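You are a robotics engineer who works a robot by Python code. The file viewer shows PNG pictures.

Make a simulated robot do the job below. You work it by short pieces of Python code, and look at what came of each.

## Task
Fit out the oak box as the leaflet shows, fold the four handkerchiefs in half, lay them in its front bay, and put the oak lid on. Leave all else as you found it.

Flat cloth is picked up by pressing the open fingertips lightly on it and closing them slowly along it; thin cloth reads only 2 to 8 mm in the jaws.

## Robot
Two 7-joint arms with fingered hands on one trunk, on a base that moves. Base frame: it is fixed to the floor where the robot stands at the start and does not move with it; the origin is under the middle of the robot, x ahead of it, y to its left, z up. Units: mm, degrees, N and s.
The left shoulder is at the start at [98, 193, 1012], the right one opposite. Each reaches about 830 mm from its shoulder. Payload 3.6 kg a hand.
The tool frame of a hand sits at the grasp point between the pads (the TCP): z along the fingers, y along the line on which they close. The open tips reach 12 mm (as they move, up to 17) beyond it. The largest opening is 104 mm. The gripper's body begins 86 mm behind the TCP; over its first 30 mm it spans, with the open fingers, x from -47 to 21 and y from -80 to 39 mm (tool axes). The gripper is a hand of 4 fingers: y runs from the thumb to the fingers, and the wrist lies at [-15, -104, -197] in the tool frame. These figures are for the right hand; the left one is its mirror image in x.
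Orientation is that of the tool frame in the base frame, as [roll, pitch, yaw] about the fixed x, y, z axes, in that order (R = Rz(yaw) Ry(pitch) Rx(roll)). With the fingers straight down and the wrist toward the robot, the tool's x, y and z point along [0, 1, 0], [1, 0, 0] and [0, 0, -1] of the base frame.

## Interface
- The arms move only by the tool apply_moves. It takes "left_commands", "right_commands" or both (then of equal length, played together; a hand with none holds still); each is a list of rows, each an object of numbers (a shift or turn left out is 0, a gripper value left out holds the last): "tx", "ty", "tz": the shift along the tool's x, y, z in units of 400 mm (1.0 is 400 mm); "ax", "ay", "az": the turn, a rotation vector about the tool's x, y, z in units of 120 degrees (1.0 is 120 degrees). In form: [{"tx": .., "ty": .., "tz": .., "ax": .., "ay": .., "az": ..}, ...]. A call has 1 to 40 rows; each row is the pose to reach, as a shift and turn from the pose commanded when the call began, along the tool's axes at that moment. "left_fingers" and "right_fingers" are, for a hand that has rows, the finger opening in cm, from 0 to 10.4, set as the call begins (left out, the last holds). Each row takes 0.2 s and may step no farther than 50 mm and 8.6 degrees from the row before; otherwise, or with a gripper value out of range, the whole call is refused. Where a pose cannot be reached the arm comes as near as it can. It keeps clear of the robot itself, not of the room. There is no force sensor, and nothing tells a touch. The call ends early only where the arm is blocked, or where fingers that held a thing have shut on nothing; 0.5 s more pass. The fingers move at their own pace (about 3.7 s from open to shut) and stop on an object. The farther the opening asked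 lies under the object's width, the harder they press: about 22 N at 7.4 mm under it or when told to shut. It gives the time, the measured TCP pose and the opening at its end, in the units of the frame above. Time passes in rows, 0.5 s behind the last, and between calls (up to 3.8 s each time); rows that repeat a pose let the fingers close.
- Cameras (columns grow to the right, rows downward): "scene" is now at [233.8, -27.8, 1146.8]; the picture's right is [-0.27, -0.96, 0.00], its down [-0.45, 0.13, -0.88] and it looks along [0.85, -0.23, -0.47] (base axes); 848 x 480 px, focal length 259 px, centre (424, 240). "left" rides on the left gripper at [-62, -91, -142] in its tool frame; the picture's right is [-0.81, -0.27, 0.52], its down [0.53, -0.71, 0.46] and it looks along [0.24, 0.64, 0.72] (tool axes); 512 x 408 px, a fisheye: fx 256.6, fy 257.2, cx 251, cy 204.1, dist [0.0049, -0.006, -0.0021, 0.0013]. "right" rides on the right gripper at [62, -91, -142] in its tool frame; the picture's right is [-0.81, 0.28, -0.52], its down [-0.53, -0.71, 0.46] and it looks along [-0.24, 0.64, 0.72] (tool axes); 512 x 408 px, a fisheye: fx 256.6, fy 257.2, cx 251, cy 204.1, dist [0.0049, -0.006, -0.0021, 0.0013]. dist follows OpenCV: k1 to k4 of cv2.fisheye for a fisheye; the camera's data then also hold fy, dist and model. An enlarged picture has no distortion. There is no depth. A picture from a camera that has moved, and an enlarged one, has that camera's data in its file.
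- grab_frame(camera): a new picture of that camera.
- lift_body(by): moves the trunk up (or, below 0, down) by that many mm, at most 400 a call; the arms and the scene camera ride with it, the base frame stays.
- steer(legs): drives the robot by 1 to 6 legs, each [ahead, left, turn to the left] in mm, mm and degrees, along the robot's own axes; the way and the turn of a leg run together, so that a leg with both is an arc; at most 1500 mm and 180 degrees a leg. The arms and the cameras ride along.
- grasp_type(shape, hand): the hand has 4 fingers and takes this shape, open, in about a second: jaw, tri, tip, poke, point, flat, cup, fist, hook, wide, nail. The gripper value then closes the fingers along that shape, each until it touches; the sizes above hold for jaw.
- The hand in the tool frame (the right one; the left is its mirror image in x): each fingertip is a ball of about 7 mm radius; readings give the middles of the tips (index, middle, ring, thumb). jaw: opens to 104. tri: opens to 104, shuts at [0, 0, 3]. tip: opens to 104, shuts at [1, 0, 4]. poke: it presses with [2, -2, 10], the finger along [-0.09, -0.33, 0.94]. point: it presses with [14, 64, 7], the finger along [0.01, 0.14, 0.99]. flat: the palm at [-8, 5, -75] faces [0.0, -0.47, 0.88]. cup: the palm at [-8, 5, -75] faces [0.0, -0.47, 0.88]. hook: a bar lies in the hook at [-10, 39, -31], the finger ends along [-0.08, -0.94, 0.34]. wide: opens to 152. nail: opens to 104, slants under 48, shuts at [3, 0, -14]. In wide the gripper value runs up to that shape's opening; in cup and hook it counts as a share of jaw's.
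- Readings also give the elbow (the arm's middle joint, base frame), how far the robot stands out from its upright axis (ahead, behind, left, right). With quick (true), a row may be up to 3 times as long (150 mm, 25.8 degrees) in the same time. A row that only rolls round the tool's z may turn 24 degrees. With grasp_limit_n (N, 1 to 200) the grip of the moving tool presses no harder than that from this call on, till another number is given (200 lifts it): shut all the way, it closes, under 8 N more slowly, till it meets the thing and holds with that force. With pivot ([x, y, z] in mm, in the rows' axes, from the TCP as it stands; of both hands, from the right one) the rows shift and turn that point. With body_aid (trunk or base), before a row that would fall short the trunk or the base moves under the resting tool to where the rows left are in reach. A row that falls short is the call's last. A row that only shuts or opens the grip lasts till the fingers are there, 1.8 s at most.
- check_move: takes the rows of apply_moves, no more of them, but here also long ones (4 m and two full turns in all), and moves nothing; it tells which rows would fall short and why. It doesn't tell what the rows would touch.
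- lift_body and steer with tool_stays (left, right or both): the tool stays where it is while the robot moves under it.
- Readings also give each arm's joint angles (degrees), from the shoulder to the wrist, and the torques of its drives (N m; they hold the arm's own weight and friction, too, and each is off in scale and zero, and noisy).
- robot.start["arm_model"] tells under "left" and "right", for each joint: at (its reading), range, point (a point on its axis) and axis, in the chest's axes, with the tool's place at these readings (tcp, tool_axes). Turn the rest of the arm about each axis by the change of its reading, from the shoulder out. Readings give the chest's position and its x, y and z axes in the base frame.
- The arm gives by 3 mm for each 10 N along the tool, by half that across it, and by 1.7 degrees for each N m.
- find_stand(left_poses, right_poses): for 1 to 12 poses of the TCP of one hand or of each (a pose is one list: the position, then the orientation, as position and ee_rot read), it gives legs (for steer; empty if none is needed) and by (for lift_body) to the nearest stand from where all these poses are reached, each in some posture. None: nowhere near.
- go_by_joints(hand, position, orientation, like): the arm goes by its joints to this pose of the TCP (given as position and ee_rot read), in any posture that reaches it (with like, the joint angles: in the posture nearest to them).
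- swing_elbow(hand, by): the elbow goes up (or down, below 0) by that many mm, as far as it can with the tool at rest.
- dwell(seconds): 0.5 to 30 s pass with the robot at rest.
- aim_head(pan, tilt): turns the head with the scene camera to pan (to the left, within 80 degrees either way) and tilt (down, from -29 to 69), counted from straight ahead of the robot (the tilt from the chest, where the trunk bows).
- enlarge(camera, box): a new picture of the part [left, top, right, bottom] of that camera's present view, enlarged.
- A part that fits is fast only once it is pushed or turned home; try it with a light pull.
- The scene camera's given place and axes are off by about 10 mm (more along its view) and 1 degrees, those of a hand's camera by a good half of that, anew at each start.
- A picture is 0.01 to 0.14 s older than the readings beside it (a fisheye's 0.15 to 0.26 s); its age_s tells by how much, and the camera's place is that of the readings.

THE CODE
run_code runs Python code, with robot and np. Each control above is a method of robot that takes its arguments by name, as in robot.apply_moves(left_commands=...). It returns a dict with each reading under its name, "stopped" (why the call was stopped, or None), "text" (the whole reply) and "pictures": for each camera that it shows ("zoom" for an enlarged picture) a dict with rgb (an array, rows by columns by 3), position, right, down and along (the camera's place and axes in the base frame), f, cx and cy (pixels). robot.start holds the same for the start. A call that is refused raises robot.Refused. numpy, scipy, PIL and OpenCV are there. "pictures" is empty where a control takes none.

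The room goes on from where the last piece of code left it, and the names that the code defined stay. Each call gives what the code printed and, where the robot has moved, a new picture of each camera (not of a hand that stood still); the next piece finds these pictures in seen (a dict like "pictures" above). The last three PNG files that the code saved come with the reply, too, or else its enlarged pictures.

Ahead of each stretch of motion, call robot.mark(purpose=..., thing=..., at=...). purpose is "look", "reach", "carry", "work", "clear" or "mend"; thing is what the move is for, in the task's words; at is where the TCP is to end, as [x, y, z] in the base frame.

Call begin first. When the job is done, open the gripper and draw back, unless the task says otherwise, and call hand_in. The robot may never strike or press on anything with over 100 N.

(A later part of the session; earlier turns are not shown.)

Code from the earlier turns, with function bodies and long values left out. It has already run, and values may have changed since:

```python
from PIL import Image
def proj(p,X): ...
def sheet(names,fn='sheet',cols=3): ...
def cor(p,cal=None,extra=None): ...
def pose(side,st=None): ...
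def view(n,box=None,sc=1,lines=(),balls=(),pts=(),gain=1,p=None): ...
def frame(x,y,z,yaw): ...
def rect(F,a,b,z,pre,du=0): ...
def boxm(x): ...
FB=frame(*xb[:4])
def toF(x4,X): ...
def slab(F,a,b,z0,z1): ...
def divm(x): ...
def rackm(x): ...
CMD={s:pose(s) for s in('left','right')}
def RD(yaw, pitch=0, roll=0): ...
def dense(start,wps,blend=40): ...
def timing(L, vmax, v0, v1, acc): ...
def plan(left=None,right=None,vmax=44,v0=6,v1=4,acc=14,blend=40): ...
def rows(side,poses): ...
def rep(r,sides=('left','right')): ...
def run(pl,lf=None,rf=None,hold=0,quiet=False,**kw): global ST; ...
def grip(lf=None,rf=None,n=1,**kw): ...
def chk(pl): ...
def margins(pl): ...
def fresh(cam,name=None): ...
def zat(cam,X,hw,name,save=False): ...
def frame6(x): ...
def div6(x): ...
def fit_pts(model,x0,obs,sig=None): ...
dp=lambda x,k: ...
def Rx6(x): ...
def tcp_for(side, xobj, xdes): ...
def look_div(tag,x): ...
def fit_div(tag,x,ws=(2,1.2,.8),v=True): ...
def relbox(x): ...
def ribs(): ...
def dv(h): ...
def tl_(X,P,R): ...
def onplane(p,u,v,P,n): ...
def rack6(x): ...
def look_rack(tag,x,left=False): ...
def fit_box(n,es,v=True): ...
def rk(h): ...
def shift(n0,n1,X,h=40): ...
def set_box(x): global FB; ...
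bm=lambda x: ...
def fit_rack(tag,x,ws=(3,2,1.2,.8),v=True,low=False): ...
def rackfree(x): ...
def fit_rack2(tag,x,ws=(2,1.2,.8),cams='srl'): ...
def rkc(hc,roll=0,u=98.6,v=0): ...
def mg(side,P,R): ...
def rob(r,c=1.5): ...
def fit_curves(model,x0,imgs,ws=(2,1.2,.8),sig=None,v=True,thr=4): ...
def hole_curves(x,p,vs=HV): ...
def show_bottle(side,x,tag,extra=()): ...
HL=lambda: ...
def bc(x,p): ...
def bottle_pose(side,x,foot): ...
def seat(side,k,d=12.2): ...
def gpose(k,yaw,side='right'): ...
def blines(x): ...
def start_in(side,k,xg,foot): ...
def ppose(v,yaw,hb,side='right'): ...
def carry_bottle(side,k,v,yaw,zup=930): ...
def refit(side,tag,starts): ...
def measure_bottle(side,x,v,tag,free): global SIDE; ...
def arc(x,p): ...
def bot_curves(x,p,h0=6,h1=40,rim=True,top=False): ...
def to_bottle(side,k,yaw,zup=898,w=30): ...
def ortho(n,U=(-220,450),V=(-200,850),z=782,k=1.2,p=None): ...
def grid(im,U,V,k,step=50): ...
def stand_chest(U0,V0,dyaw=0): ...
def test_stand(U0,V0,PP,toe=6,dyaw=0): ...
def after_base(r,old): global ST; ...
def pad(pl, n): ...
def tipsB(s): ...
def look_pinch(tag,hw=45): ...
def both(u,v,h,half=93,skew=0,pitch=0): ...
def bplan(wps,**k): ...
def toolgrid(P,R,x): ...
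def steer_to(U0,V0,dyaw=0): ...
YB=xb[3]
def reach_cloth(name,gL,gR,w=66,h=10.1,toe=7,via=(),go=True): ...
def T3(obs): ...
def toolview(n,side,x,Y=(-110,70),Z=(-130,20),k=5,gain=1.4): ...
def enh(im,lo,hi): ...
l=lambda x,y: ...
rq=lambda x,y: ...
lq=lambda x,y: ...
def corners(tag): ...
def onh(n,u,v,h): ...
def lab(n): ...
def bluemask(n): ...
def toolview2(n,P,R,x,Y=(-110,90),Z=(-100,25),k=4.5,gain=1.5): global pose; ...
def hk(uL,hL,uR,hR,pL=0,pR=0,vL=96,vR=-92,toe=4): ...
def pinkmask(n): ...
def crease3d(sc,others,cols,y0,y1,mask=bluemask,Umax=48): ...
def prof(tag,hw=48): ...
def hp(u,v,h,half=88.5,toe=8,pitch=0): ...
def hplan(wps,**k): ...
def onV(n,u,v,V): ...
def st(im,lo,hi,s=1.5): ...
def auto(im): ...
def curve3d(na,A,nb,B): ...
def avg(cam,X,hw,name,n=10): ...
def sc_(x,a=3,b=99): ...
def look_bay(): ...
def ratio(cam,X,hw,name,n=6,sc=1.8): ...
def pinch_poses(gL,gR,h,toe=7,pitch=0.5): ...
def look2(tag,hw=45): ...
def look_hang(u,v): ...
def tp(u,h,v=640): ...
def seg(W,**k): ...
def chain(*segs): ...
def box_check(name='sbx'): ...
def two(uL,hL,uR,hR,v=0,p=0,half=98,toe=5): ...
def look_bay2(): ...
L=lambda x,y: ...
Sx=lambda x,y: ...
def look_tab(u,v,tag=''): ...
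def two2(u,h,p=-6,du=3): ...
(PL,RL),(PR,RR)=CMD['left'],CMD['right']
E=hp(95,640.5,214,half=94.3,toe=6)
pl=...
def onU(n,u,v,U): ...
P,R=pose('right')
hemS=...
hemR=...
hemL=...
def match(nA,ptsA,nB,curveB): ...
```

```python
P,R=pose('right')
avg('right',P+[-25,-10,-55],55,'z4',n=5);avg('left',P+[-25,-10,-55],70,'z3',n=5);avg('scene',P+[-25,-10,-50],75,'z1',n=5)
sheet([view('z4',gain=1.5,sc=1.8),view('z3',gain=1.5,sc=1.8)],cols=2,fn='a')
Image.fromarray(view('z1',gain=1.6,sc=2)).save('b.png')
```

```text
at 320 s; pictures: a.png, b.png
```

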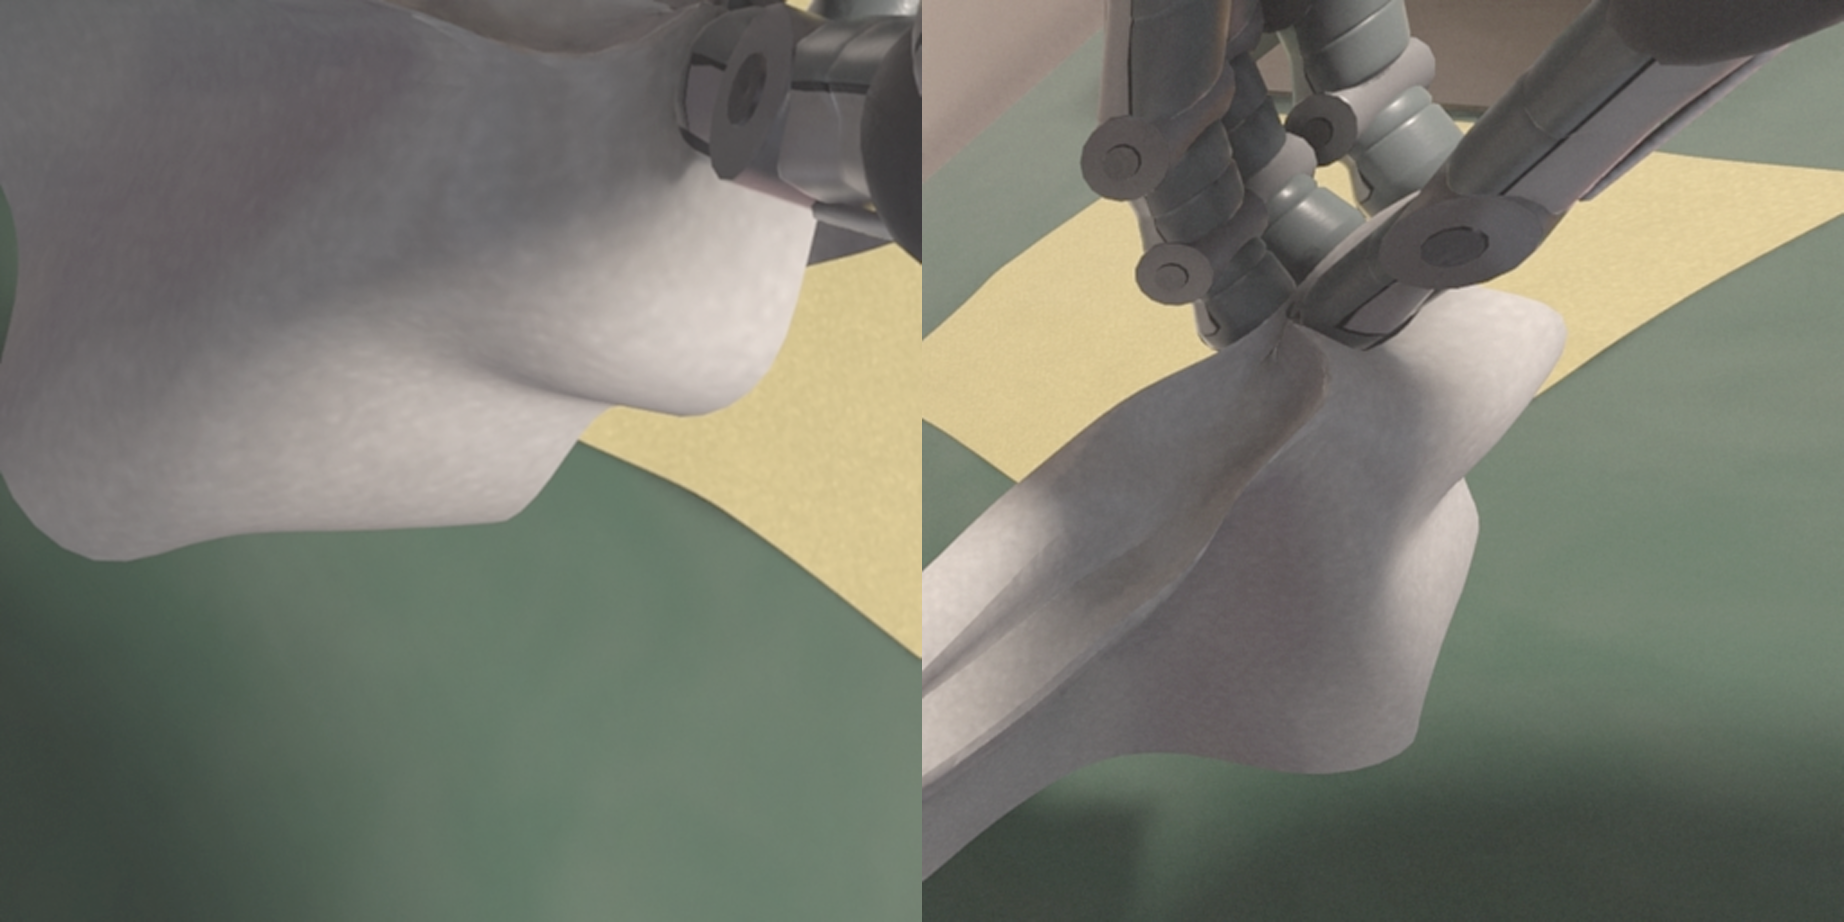

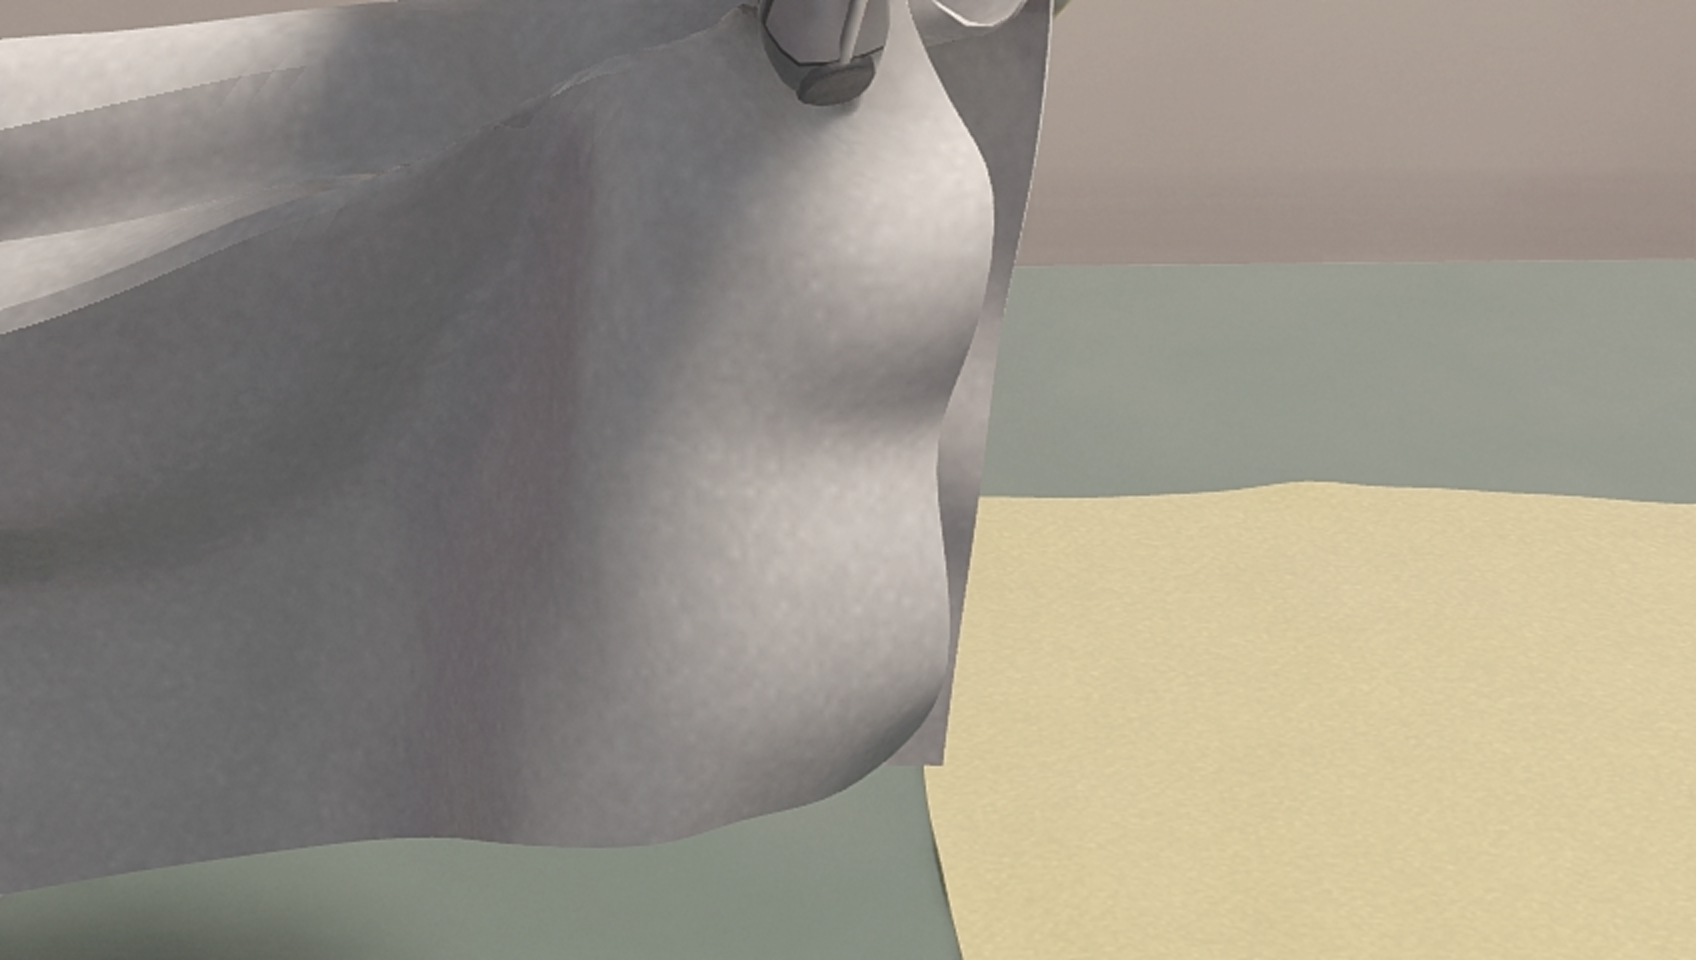

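```python
H=lambda u,h,p=0:hp(u,645,h,half=94.3,toe=6,pitch=p)
pl=chain(([H(30,172),H(34,148),H(97,116)],dict(vmax=24,v0=5,v1=5,acc=6,blend=22)),
         ([H(92,100),H(50,62),H(-2,24)],dict(vmax=18,v0=5,v1=4,acc=5,blend=25)))
margins(pl);print(len(pl['left']))
robot.mark(purpose="mend", thing="white handkerchief", at=pl['right'][-1][0].tolist())
run(pl)
look_tab(50,645)
```

```text
left [20, 20, 21, 21, 22, 24, 25, 27, 28, 28, 29, 29, 30, 31, 32, 28, 25, 22, 19, 17, 16, 15] [133.  55. -99. 129.  54. -72.  75.]
right [25, 24, 24, 23, 23, 25, 27, 29, 30, 31, 32, 32, 33, 32, 32, 32, 30, 27, 24, 22, 21, 20] [ 122.   37.  -87.  124. -129.   86.  -99.]
22
left t 324.5 pos [ 518.  1132.9  805.1] err [ 0.26 -0.   -0.3 ] rot [-179.9, -0.1, 92.7] w 0.0 q [132.6, 55.3, -99.1, 128.7, 54.0, -72.1, 74.7]
right t 324.5 pos [546.8 946.2 805.3] err [ 0.24 -0.32 -0.1 ] rot [-179.9, 0.1, 104.8] w 9.5 q [121.5, 37.3, -86.5, 123.9, -130.0, 86.3, -99.5]
at 325 s; pictures: scene, right, left, a.png, b.png
```

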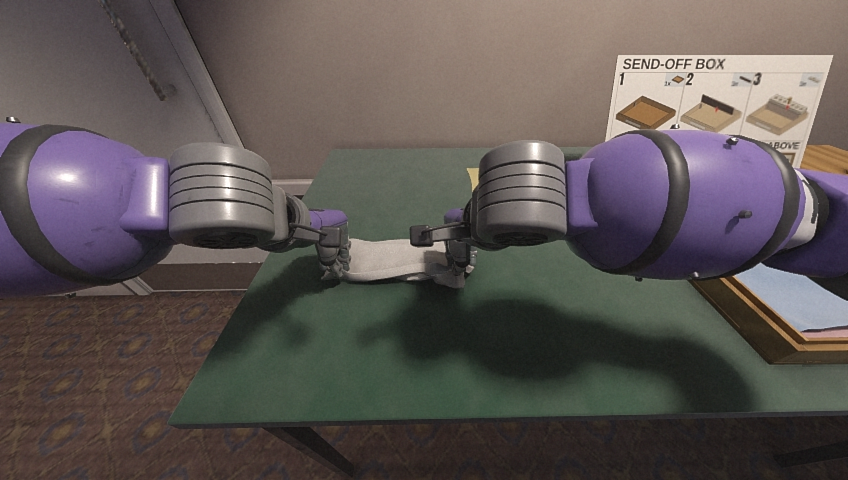

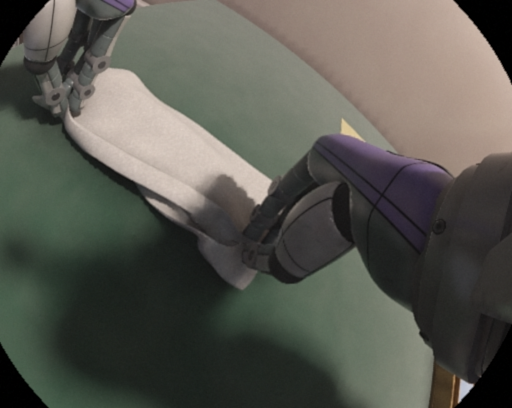

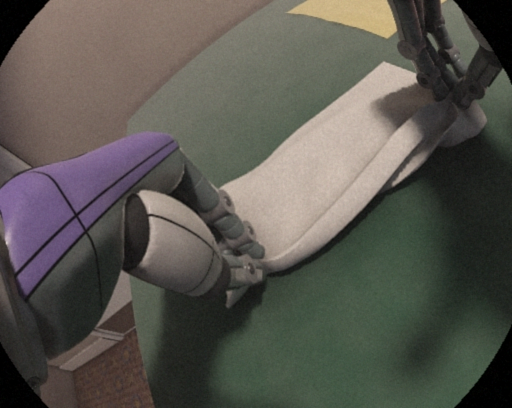

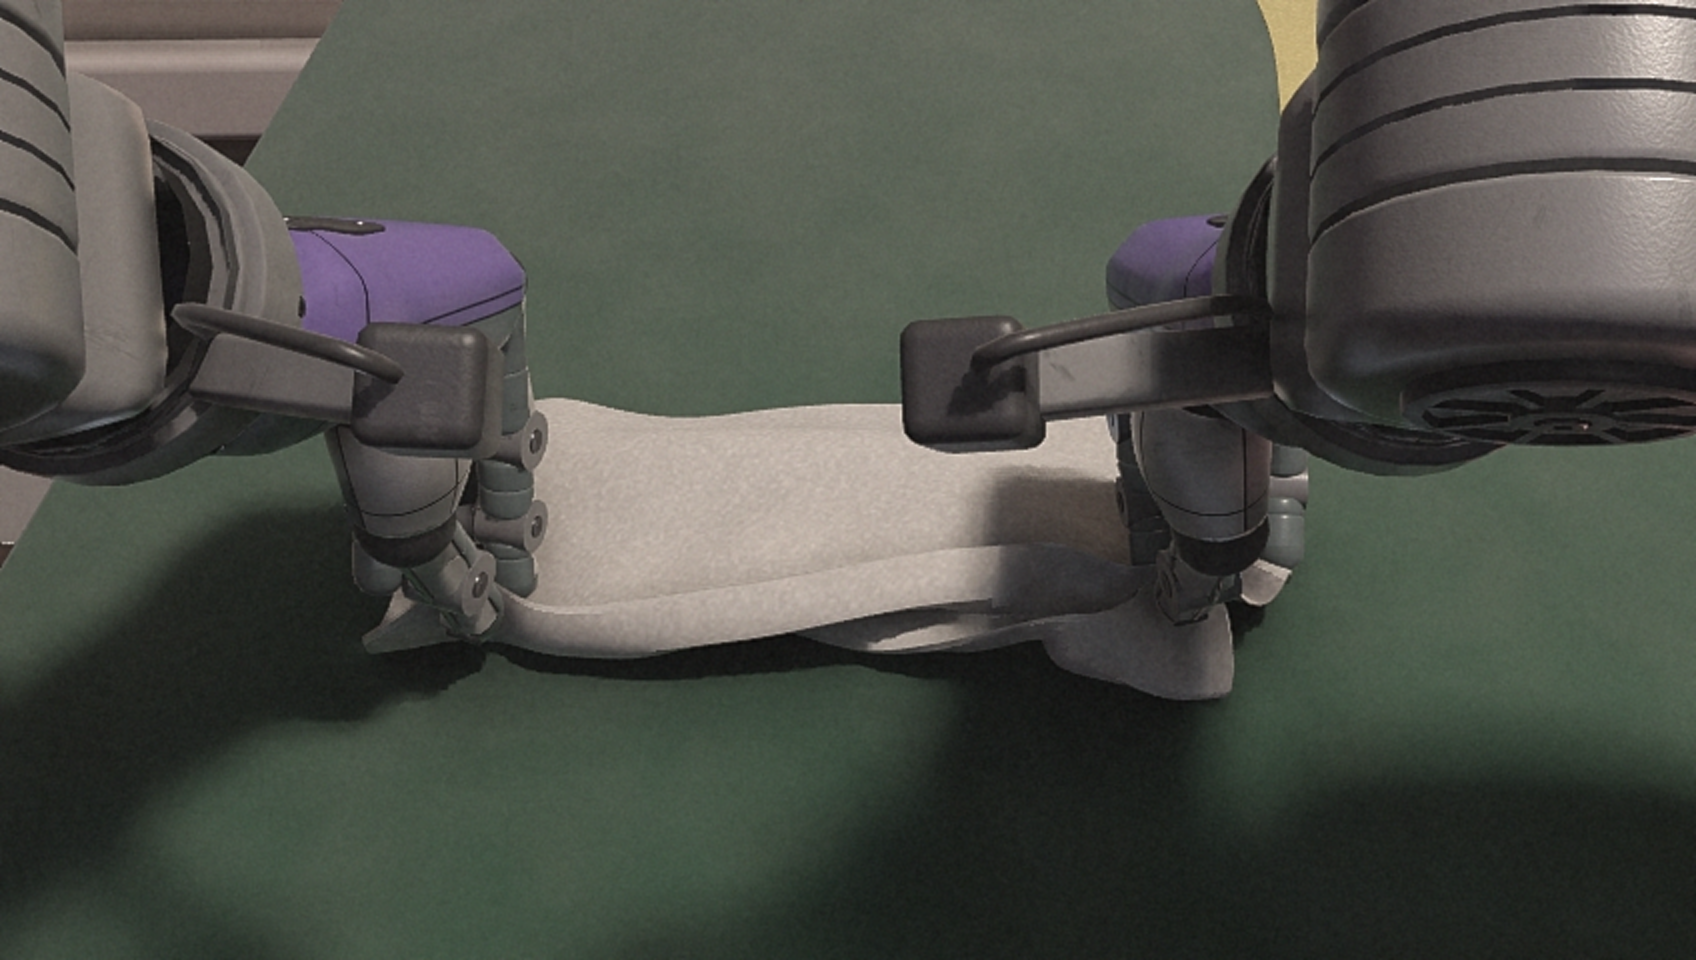

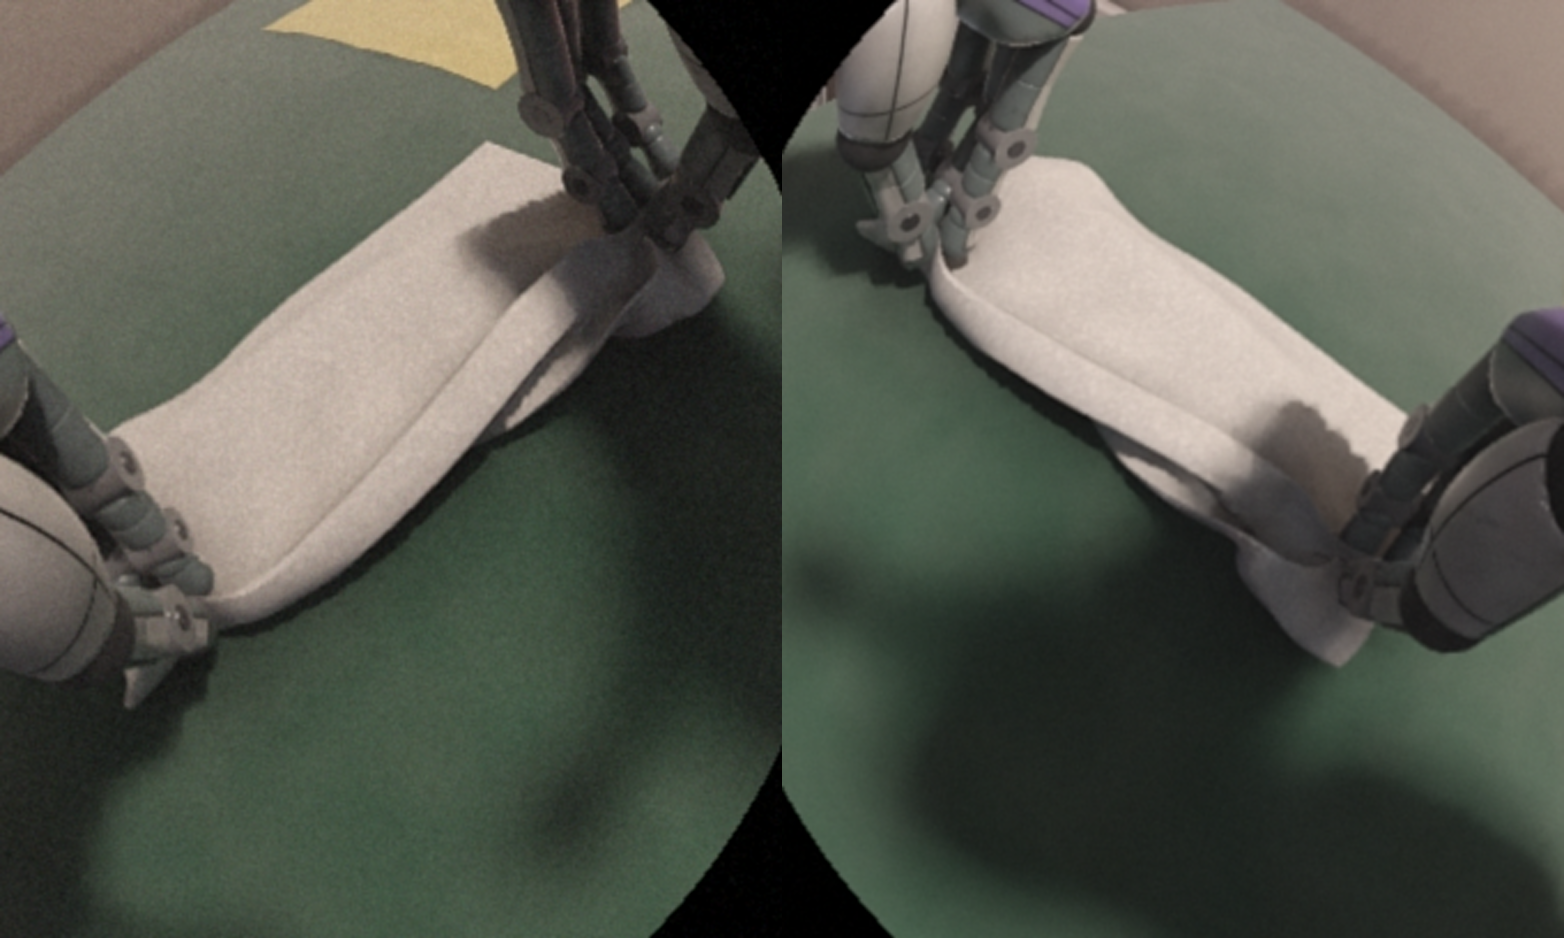

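```python
Ur2,Vr2=(-60,140),(480,820)
o1=grid(ortho('sc',U=Ur2,V=Vr2,z=784,k=2.6),Ur2,Vr2,2.6)
o2=grid(ortho('lc',U=Ur2,V=Vr2,z=784,k=2.6),Ur2,Vr2,2.6)
o3=grid(ortho('rc',U=Ur2,V=Vr2,z=784,k=2.6),Ur2,Vr2,2.6)
sheet([o1,o2,o3],cols=2,fn='c')
avg('right',FB(70,740,10),55,'z4',n=4);avg('left',FB(70,560,10),55,'z3',n=4)
sheet([view('z4',gain=1.0,sc=1.7),view('z3',gain=1.0,sc=1.7)],cols=2,fn='a')
```

```text
at 325 s; pictures: c.png, a.png
```

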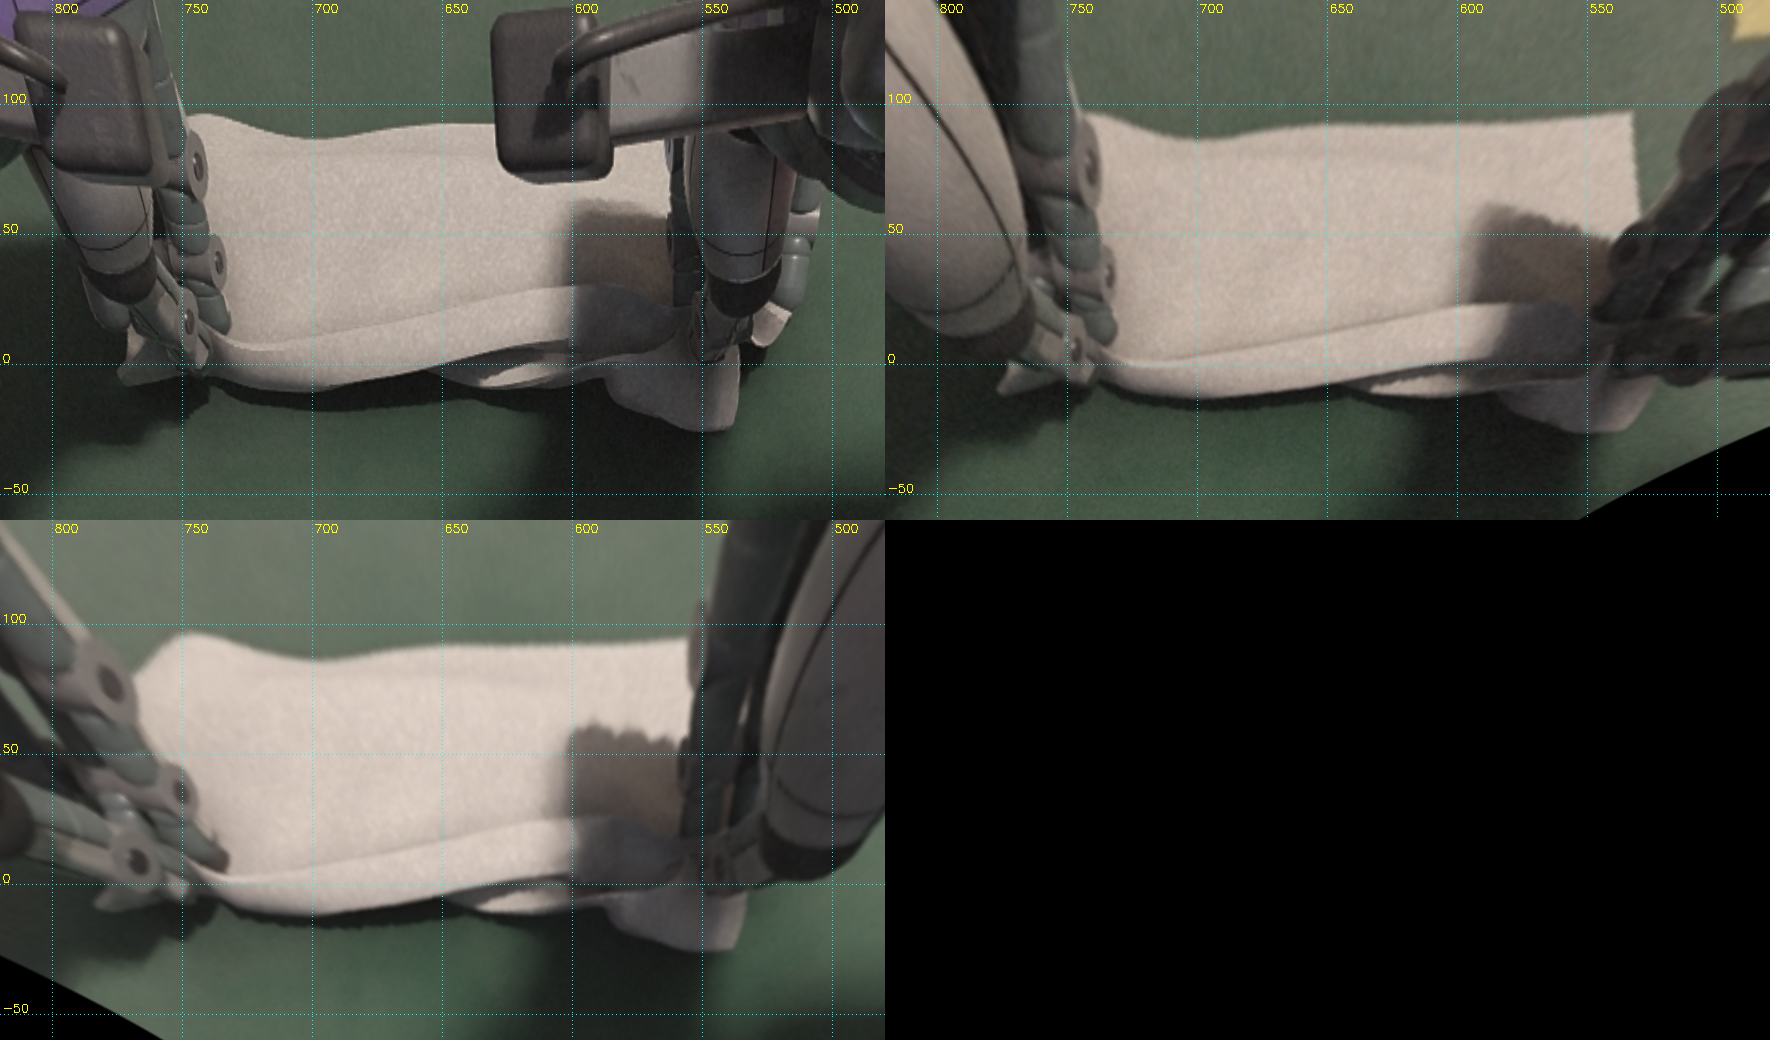

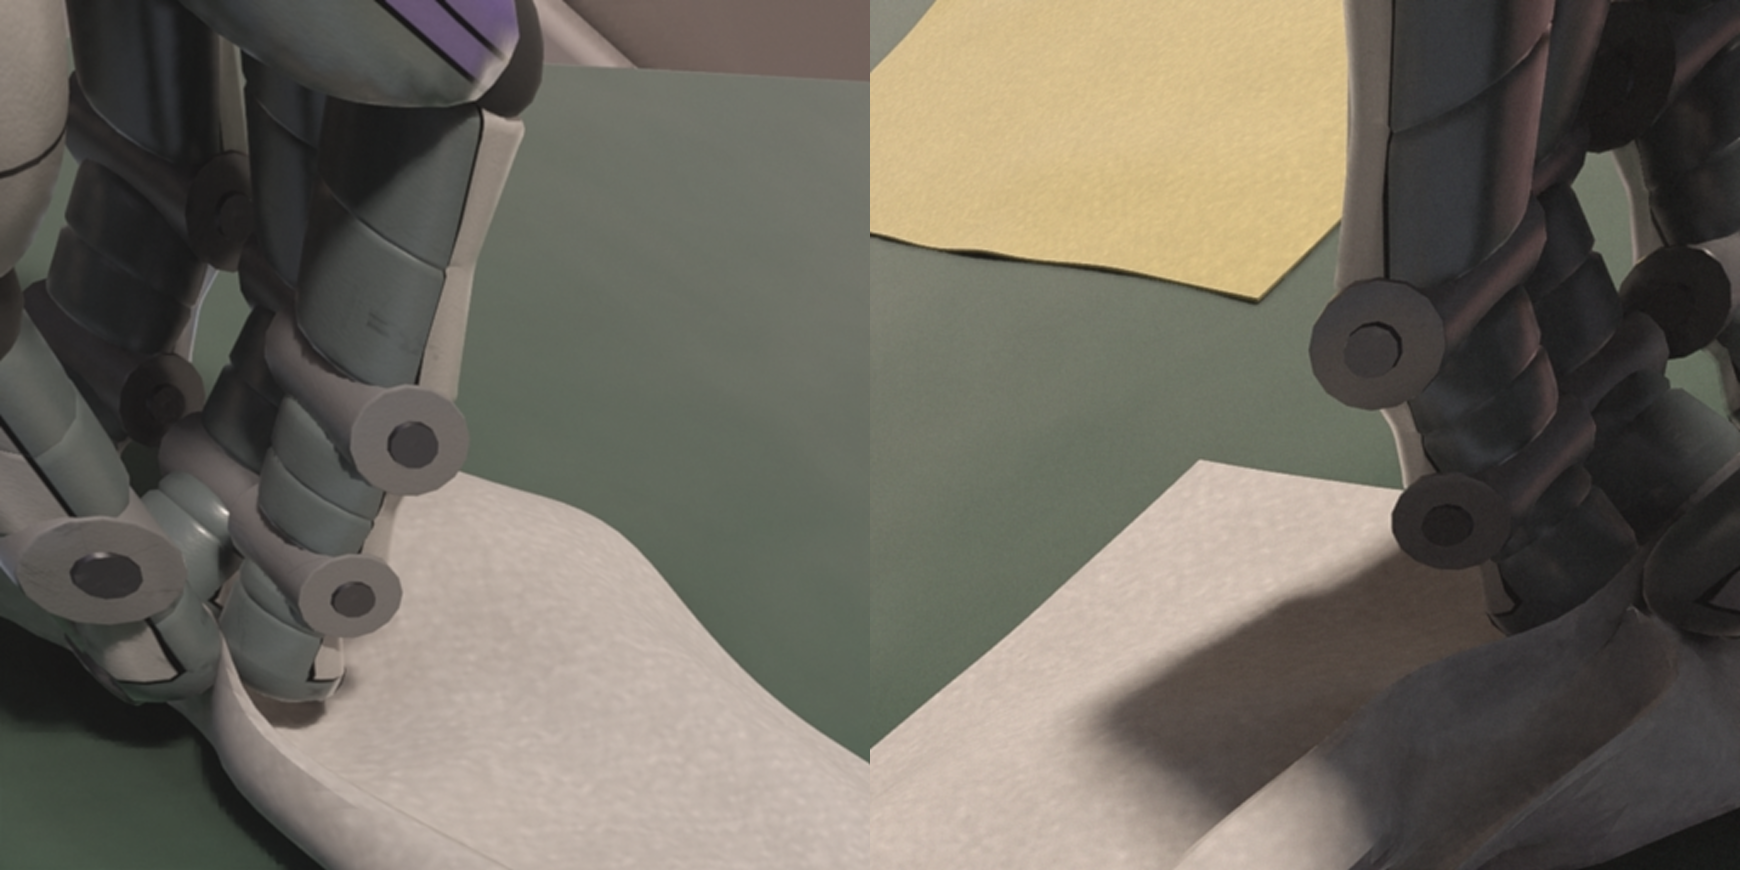

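```python
def HH(uL,vL,uR,vR,h,p,toe=6):return (FB(uL,vL,h),RD(YB-toe,p)),(FB(uR,vR,h),RD(YB+toe,p))
W=[H(-2,29),H(0,50,-4),HH(38,712,42,556,48,-16,8),HH(38,712,42,556,36,-16,8)]
pl=chain((W[:1],dict(vmax=2.5,v0=2,v1=2.5,acc=1,blend=5)),(W[1:],dict(vmax=15,v0=5,v1=4,acc=5,blend=18)));margins(pl);print(len(pl['left']))
robot.mark(purpose="mend", thing="white handkerchief", at=pl['right'][-1][0].tolist())
run(pl,lf=76,rf=76)
for s in('left','right'):print(tipsB(s).round(1).tolist())
look_tab(50,645)
o1=grid(ortho('sc',U=Ur2,V=Vr2,z=784,k=2.6),Ur2,Vr2,2.6)
o2=grid(ortho('lc',U=Ur2,V=Vr2,z=784,k=2.6),Ur2,Vr2,2.6)
o3=grid(ortho('rc',U=Ur2,V=Vr2,z=784,k=2.6),Ur2,Vr2,2.6)
sheet([o1,o2,o3],cols=2,fn='c')
```

```text
left [15, 15, 15, 16, 18, 22, 26, 31, 34, 34, 35, 35] [135.  41. -96. 104.  78. -76.  57.]
right [20, 20, 20, 21, 23, 27, 28, 28, 28, 28, 28, 29] [ 124.   29.  -83.   99. -110.   86. -119.]
12
left t 327.4 pos [ 562.2 1112.5  817.2] err [ 0.76  0.47 -0.2 ] rot [-163.9, 0.0, 90.8] w 75.1 q [135.7, 41.4, -96.9, 104.3, 78.3, -75.4, 57.3]
right t 327.4 pos [589.3 958.2 817.4] err [ 0.07 -0.28  0.  ] rot [-163.9, 0.3, 106.8] w 78.2 q [125.7, 29.5, -83.9, 99.1, -108.9, 85.5, -118.9]
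[[79.5, 700.6, 19.5], [82.0, 718.2, 19.5], [86.4, 733.5, 23.6], [-5.6, 718.7, 45.3]]
[[82.7, 567.8, 19.4], [85.1, 550.7, 20.0], [89.2, 534.0, 23.4], [-3.0, 549.8, 46.0]]
at 327 s; pictures: scene, right, left, a.png, b.png, c.png
```

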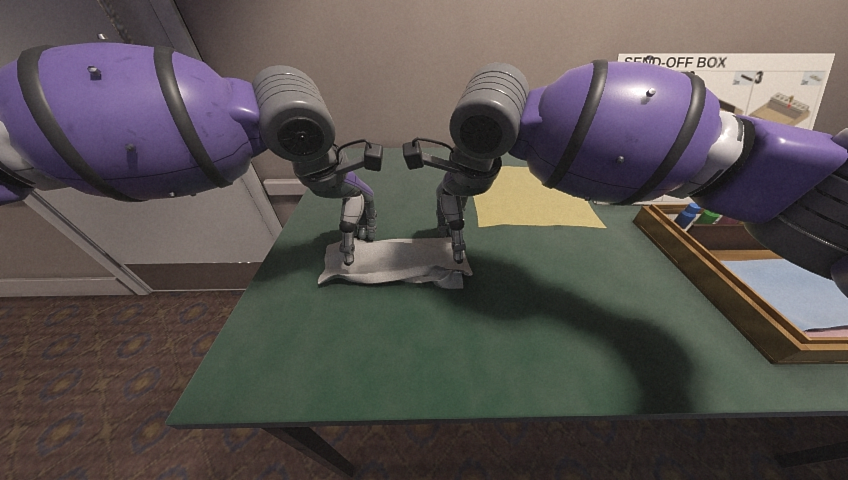

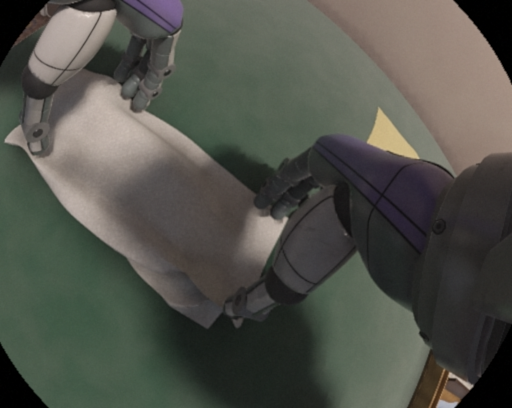

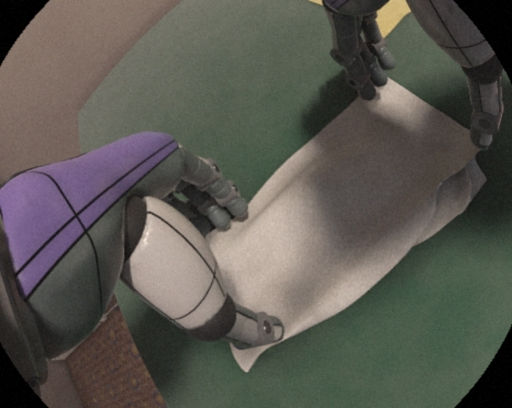

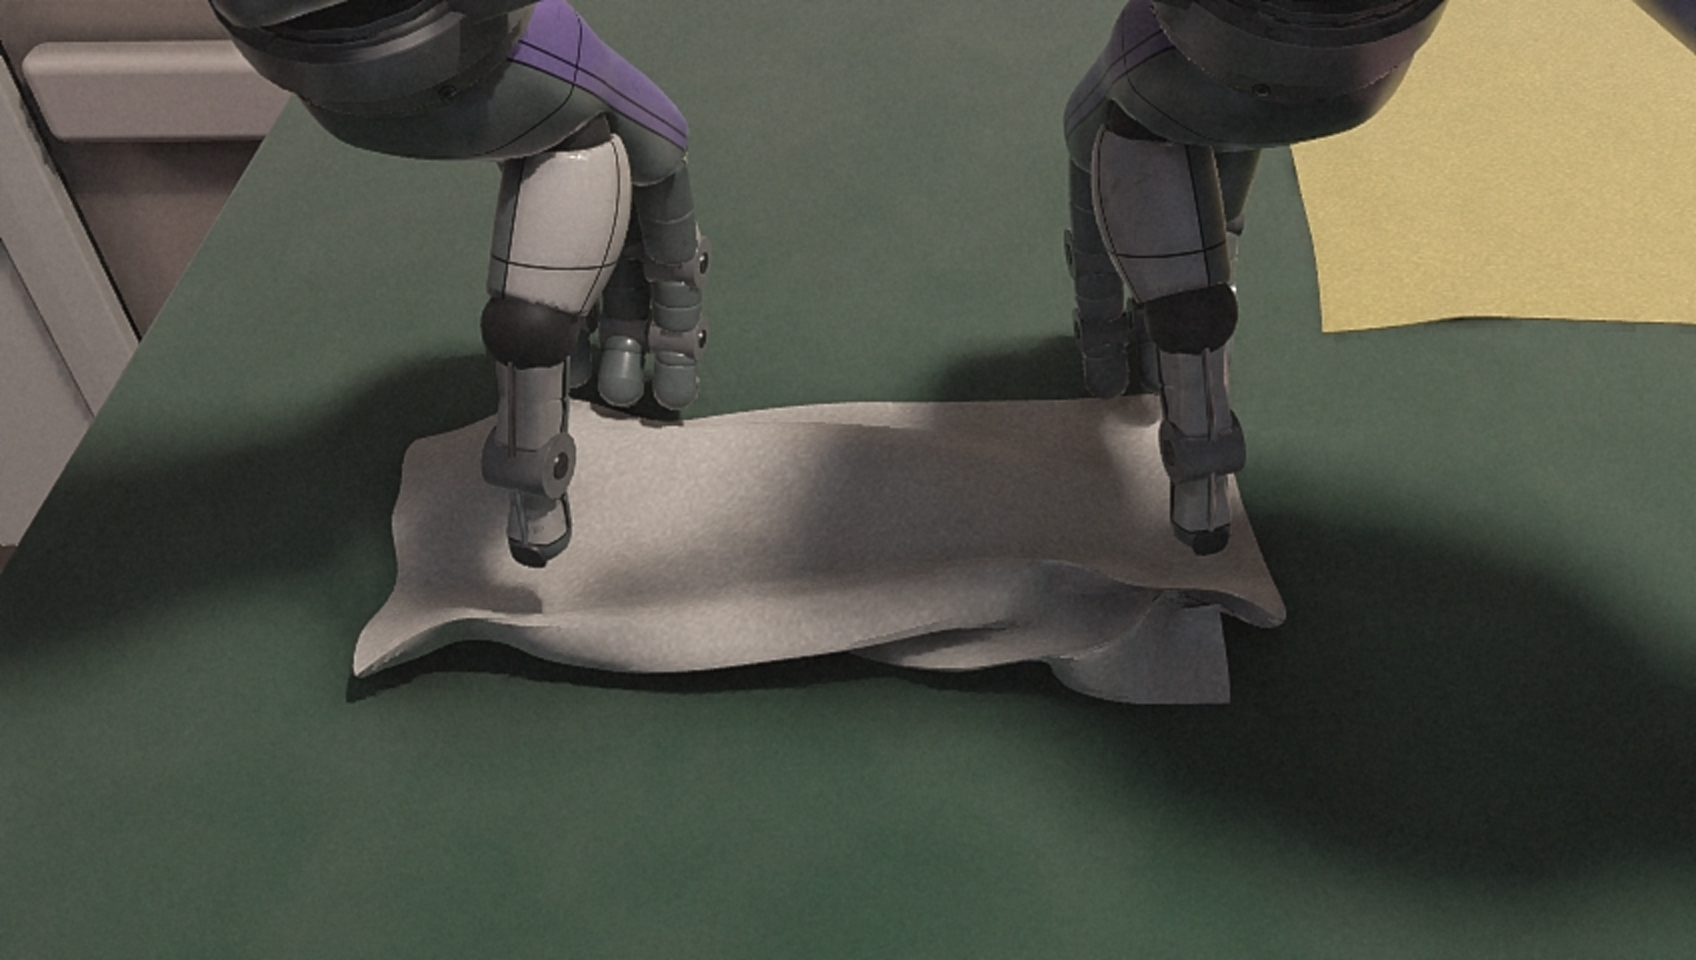

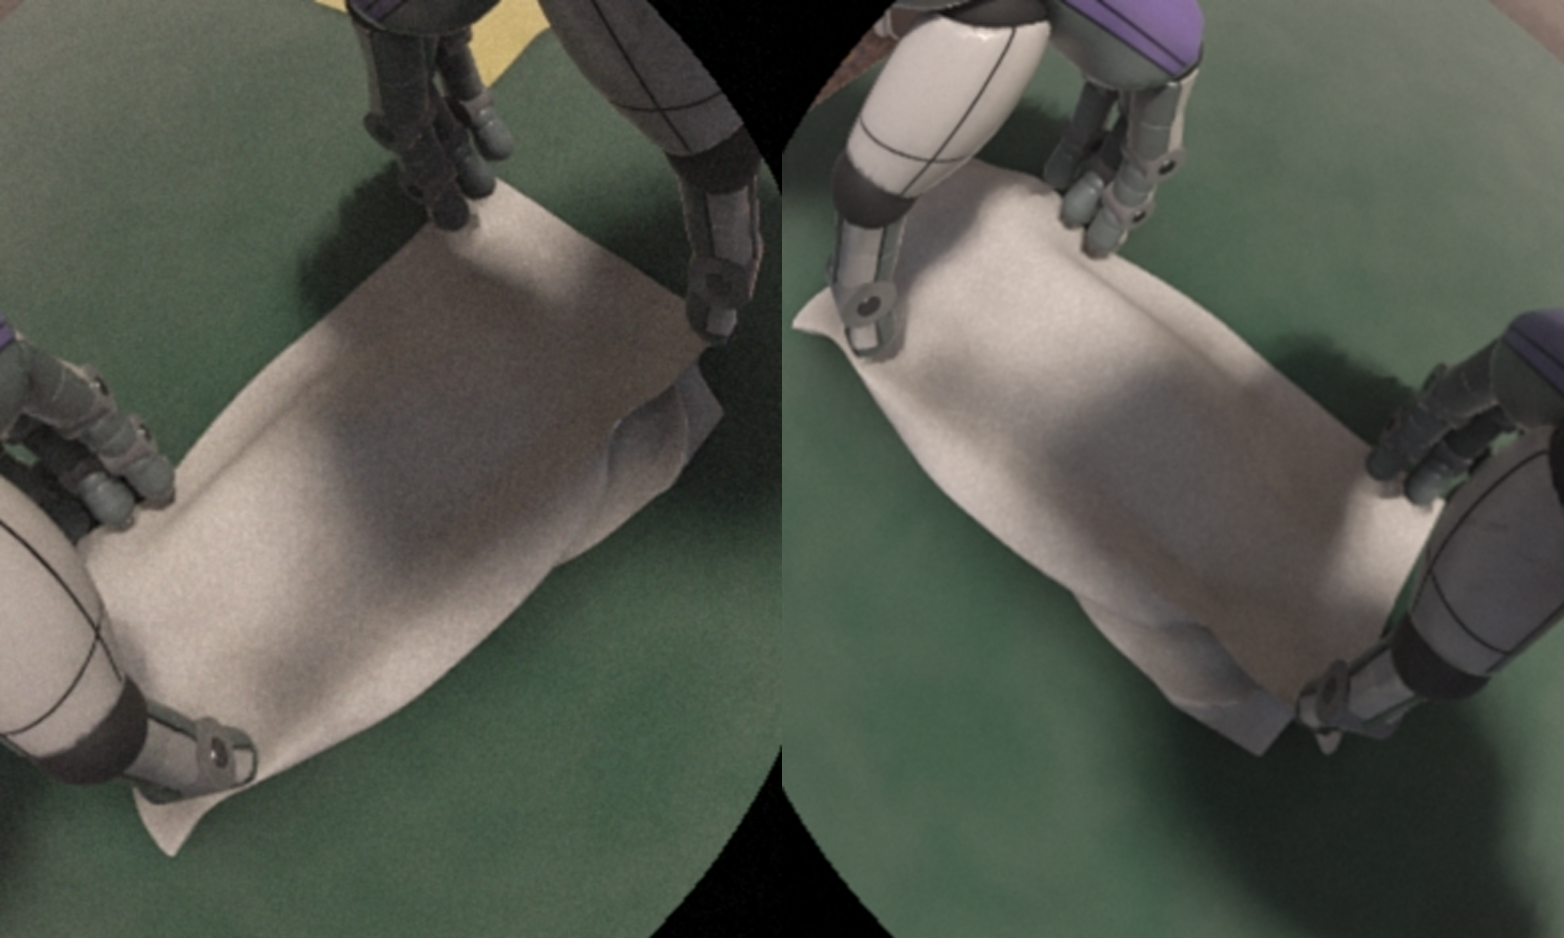

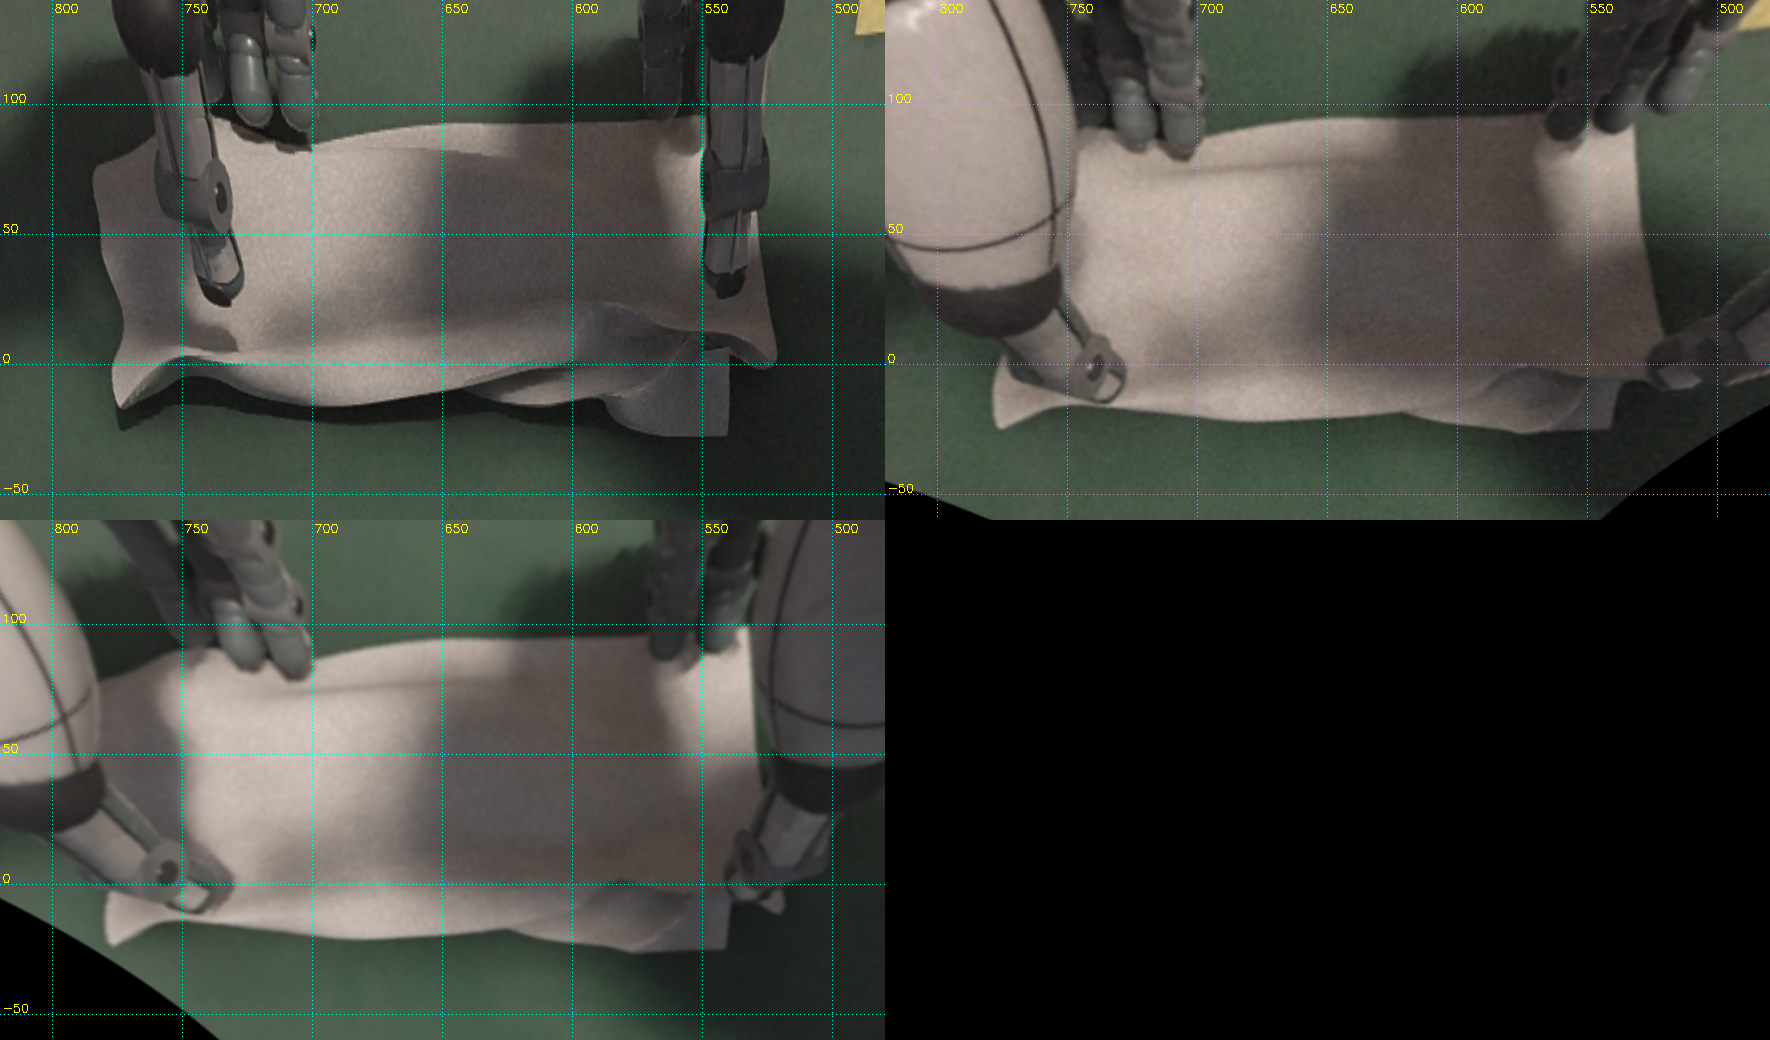

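```python
def HH2(uL,vL,uR,vR,h,p,tL=10,tR=8):return (FB(uL,vL,h),RD(YB-tL,p)),(FB(uR,vR,h),RD(YB+tR,p))
pl=chain(([HH2(39.5,704,43,554,30,-16),HH2(39.5,704,43,554,22.7,-16)],dict(vmax=6,v0=4,v1=2,acc=2,blend=4)),
         ([HH2(140,702,141,552,22.7,-16)],dict(vmax=20,v0=4,v1=5,acc=5,blend=4)))
margins(pl);print(len(pl['left']))
robot.mark(purpose="mend", thing="white handkerchief", at=pl['right'][-1][0].tolist())
run(pl)
for s in('left','right'):print(tipsB(s).round(1).tolist())
look_tab(90,645)
```

```text
left [35, 35, 35, 36, 36, 36, 36, 36, 37, 37, 38, 38, 38] [132.  28. -96.  73.  82. -71.  38.]
right [30, 30, 31, 31, 31, 31, 32, 33, 34, 35, 36, 36, 34] [ 125.   19.  -84.   69. -108.   78. -138.]
13
left t 330.4 pos [ 664.4 1118.   804.7] err [0.63 0.26 0.6 ] rot [-164.2, 0.0, 88.9] w 75.1 q [131.1, 27.6, -95.4, 73.2, 81.5, -70.6, 38.1]
right t 330.4 pos [688.1 969.3 804.3] err [ 0.42 -0.35  0.2 ] rot [-164.0, 0.3, 106.8] w 77.5 q [124.7, 18.9, -84.0, 68.6, -108.2, 78.4, -137.8]
[[183.3, 688.9, 6.4], [184.1, 706.6, 7.3], [189.0, 721.8, 11.3], [95.6, 709.8, 33.0]]
[[181.2, 562.3, 7.0], [183.6, 545.7, 7.1], [188.6, 529.9, 10.4], [96.3, 545.7, 32.8]]
at 330 s; pictures: scene, right, left, a.png, b.png
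```

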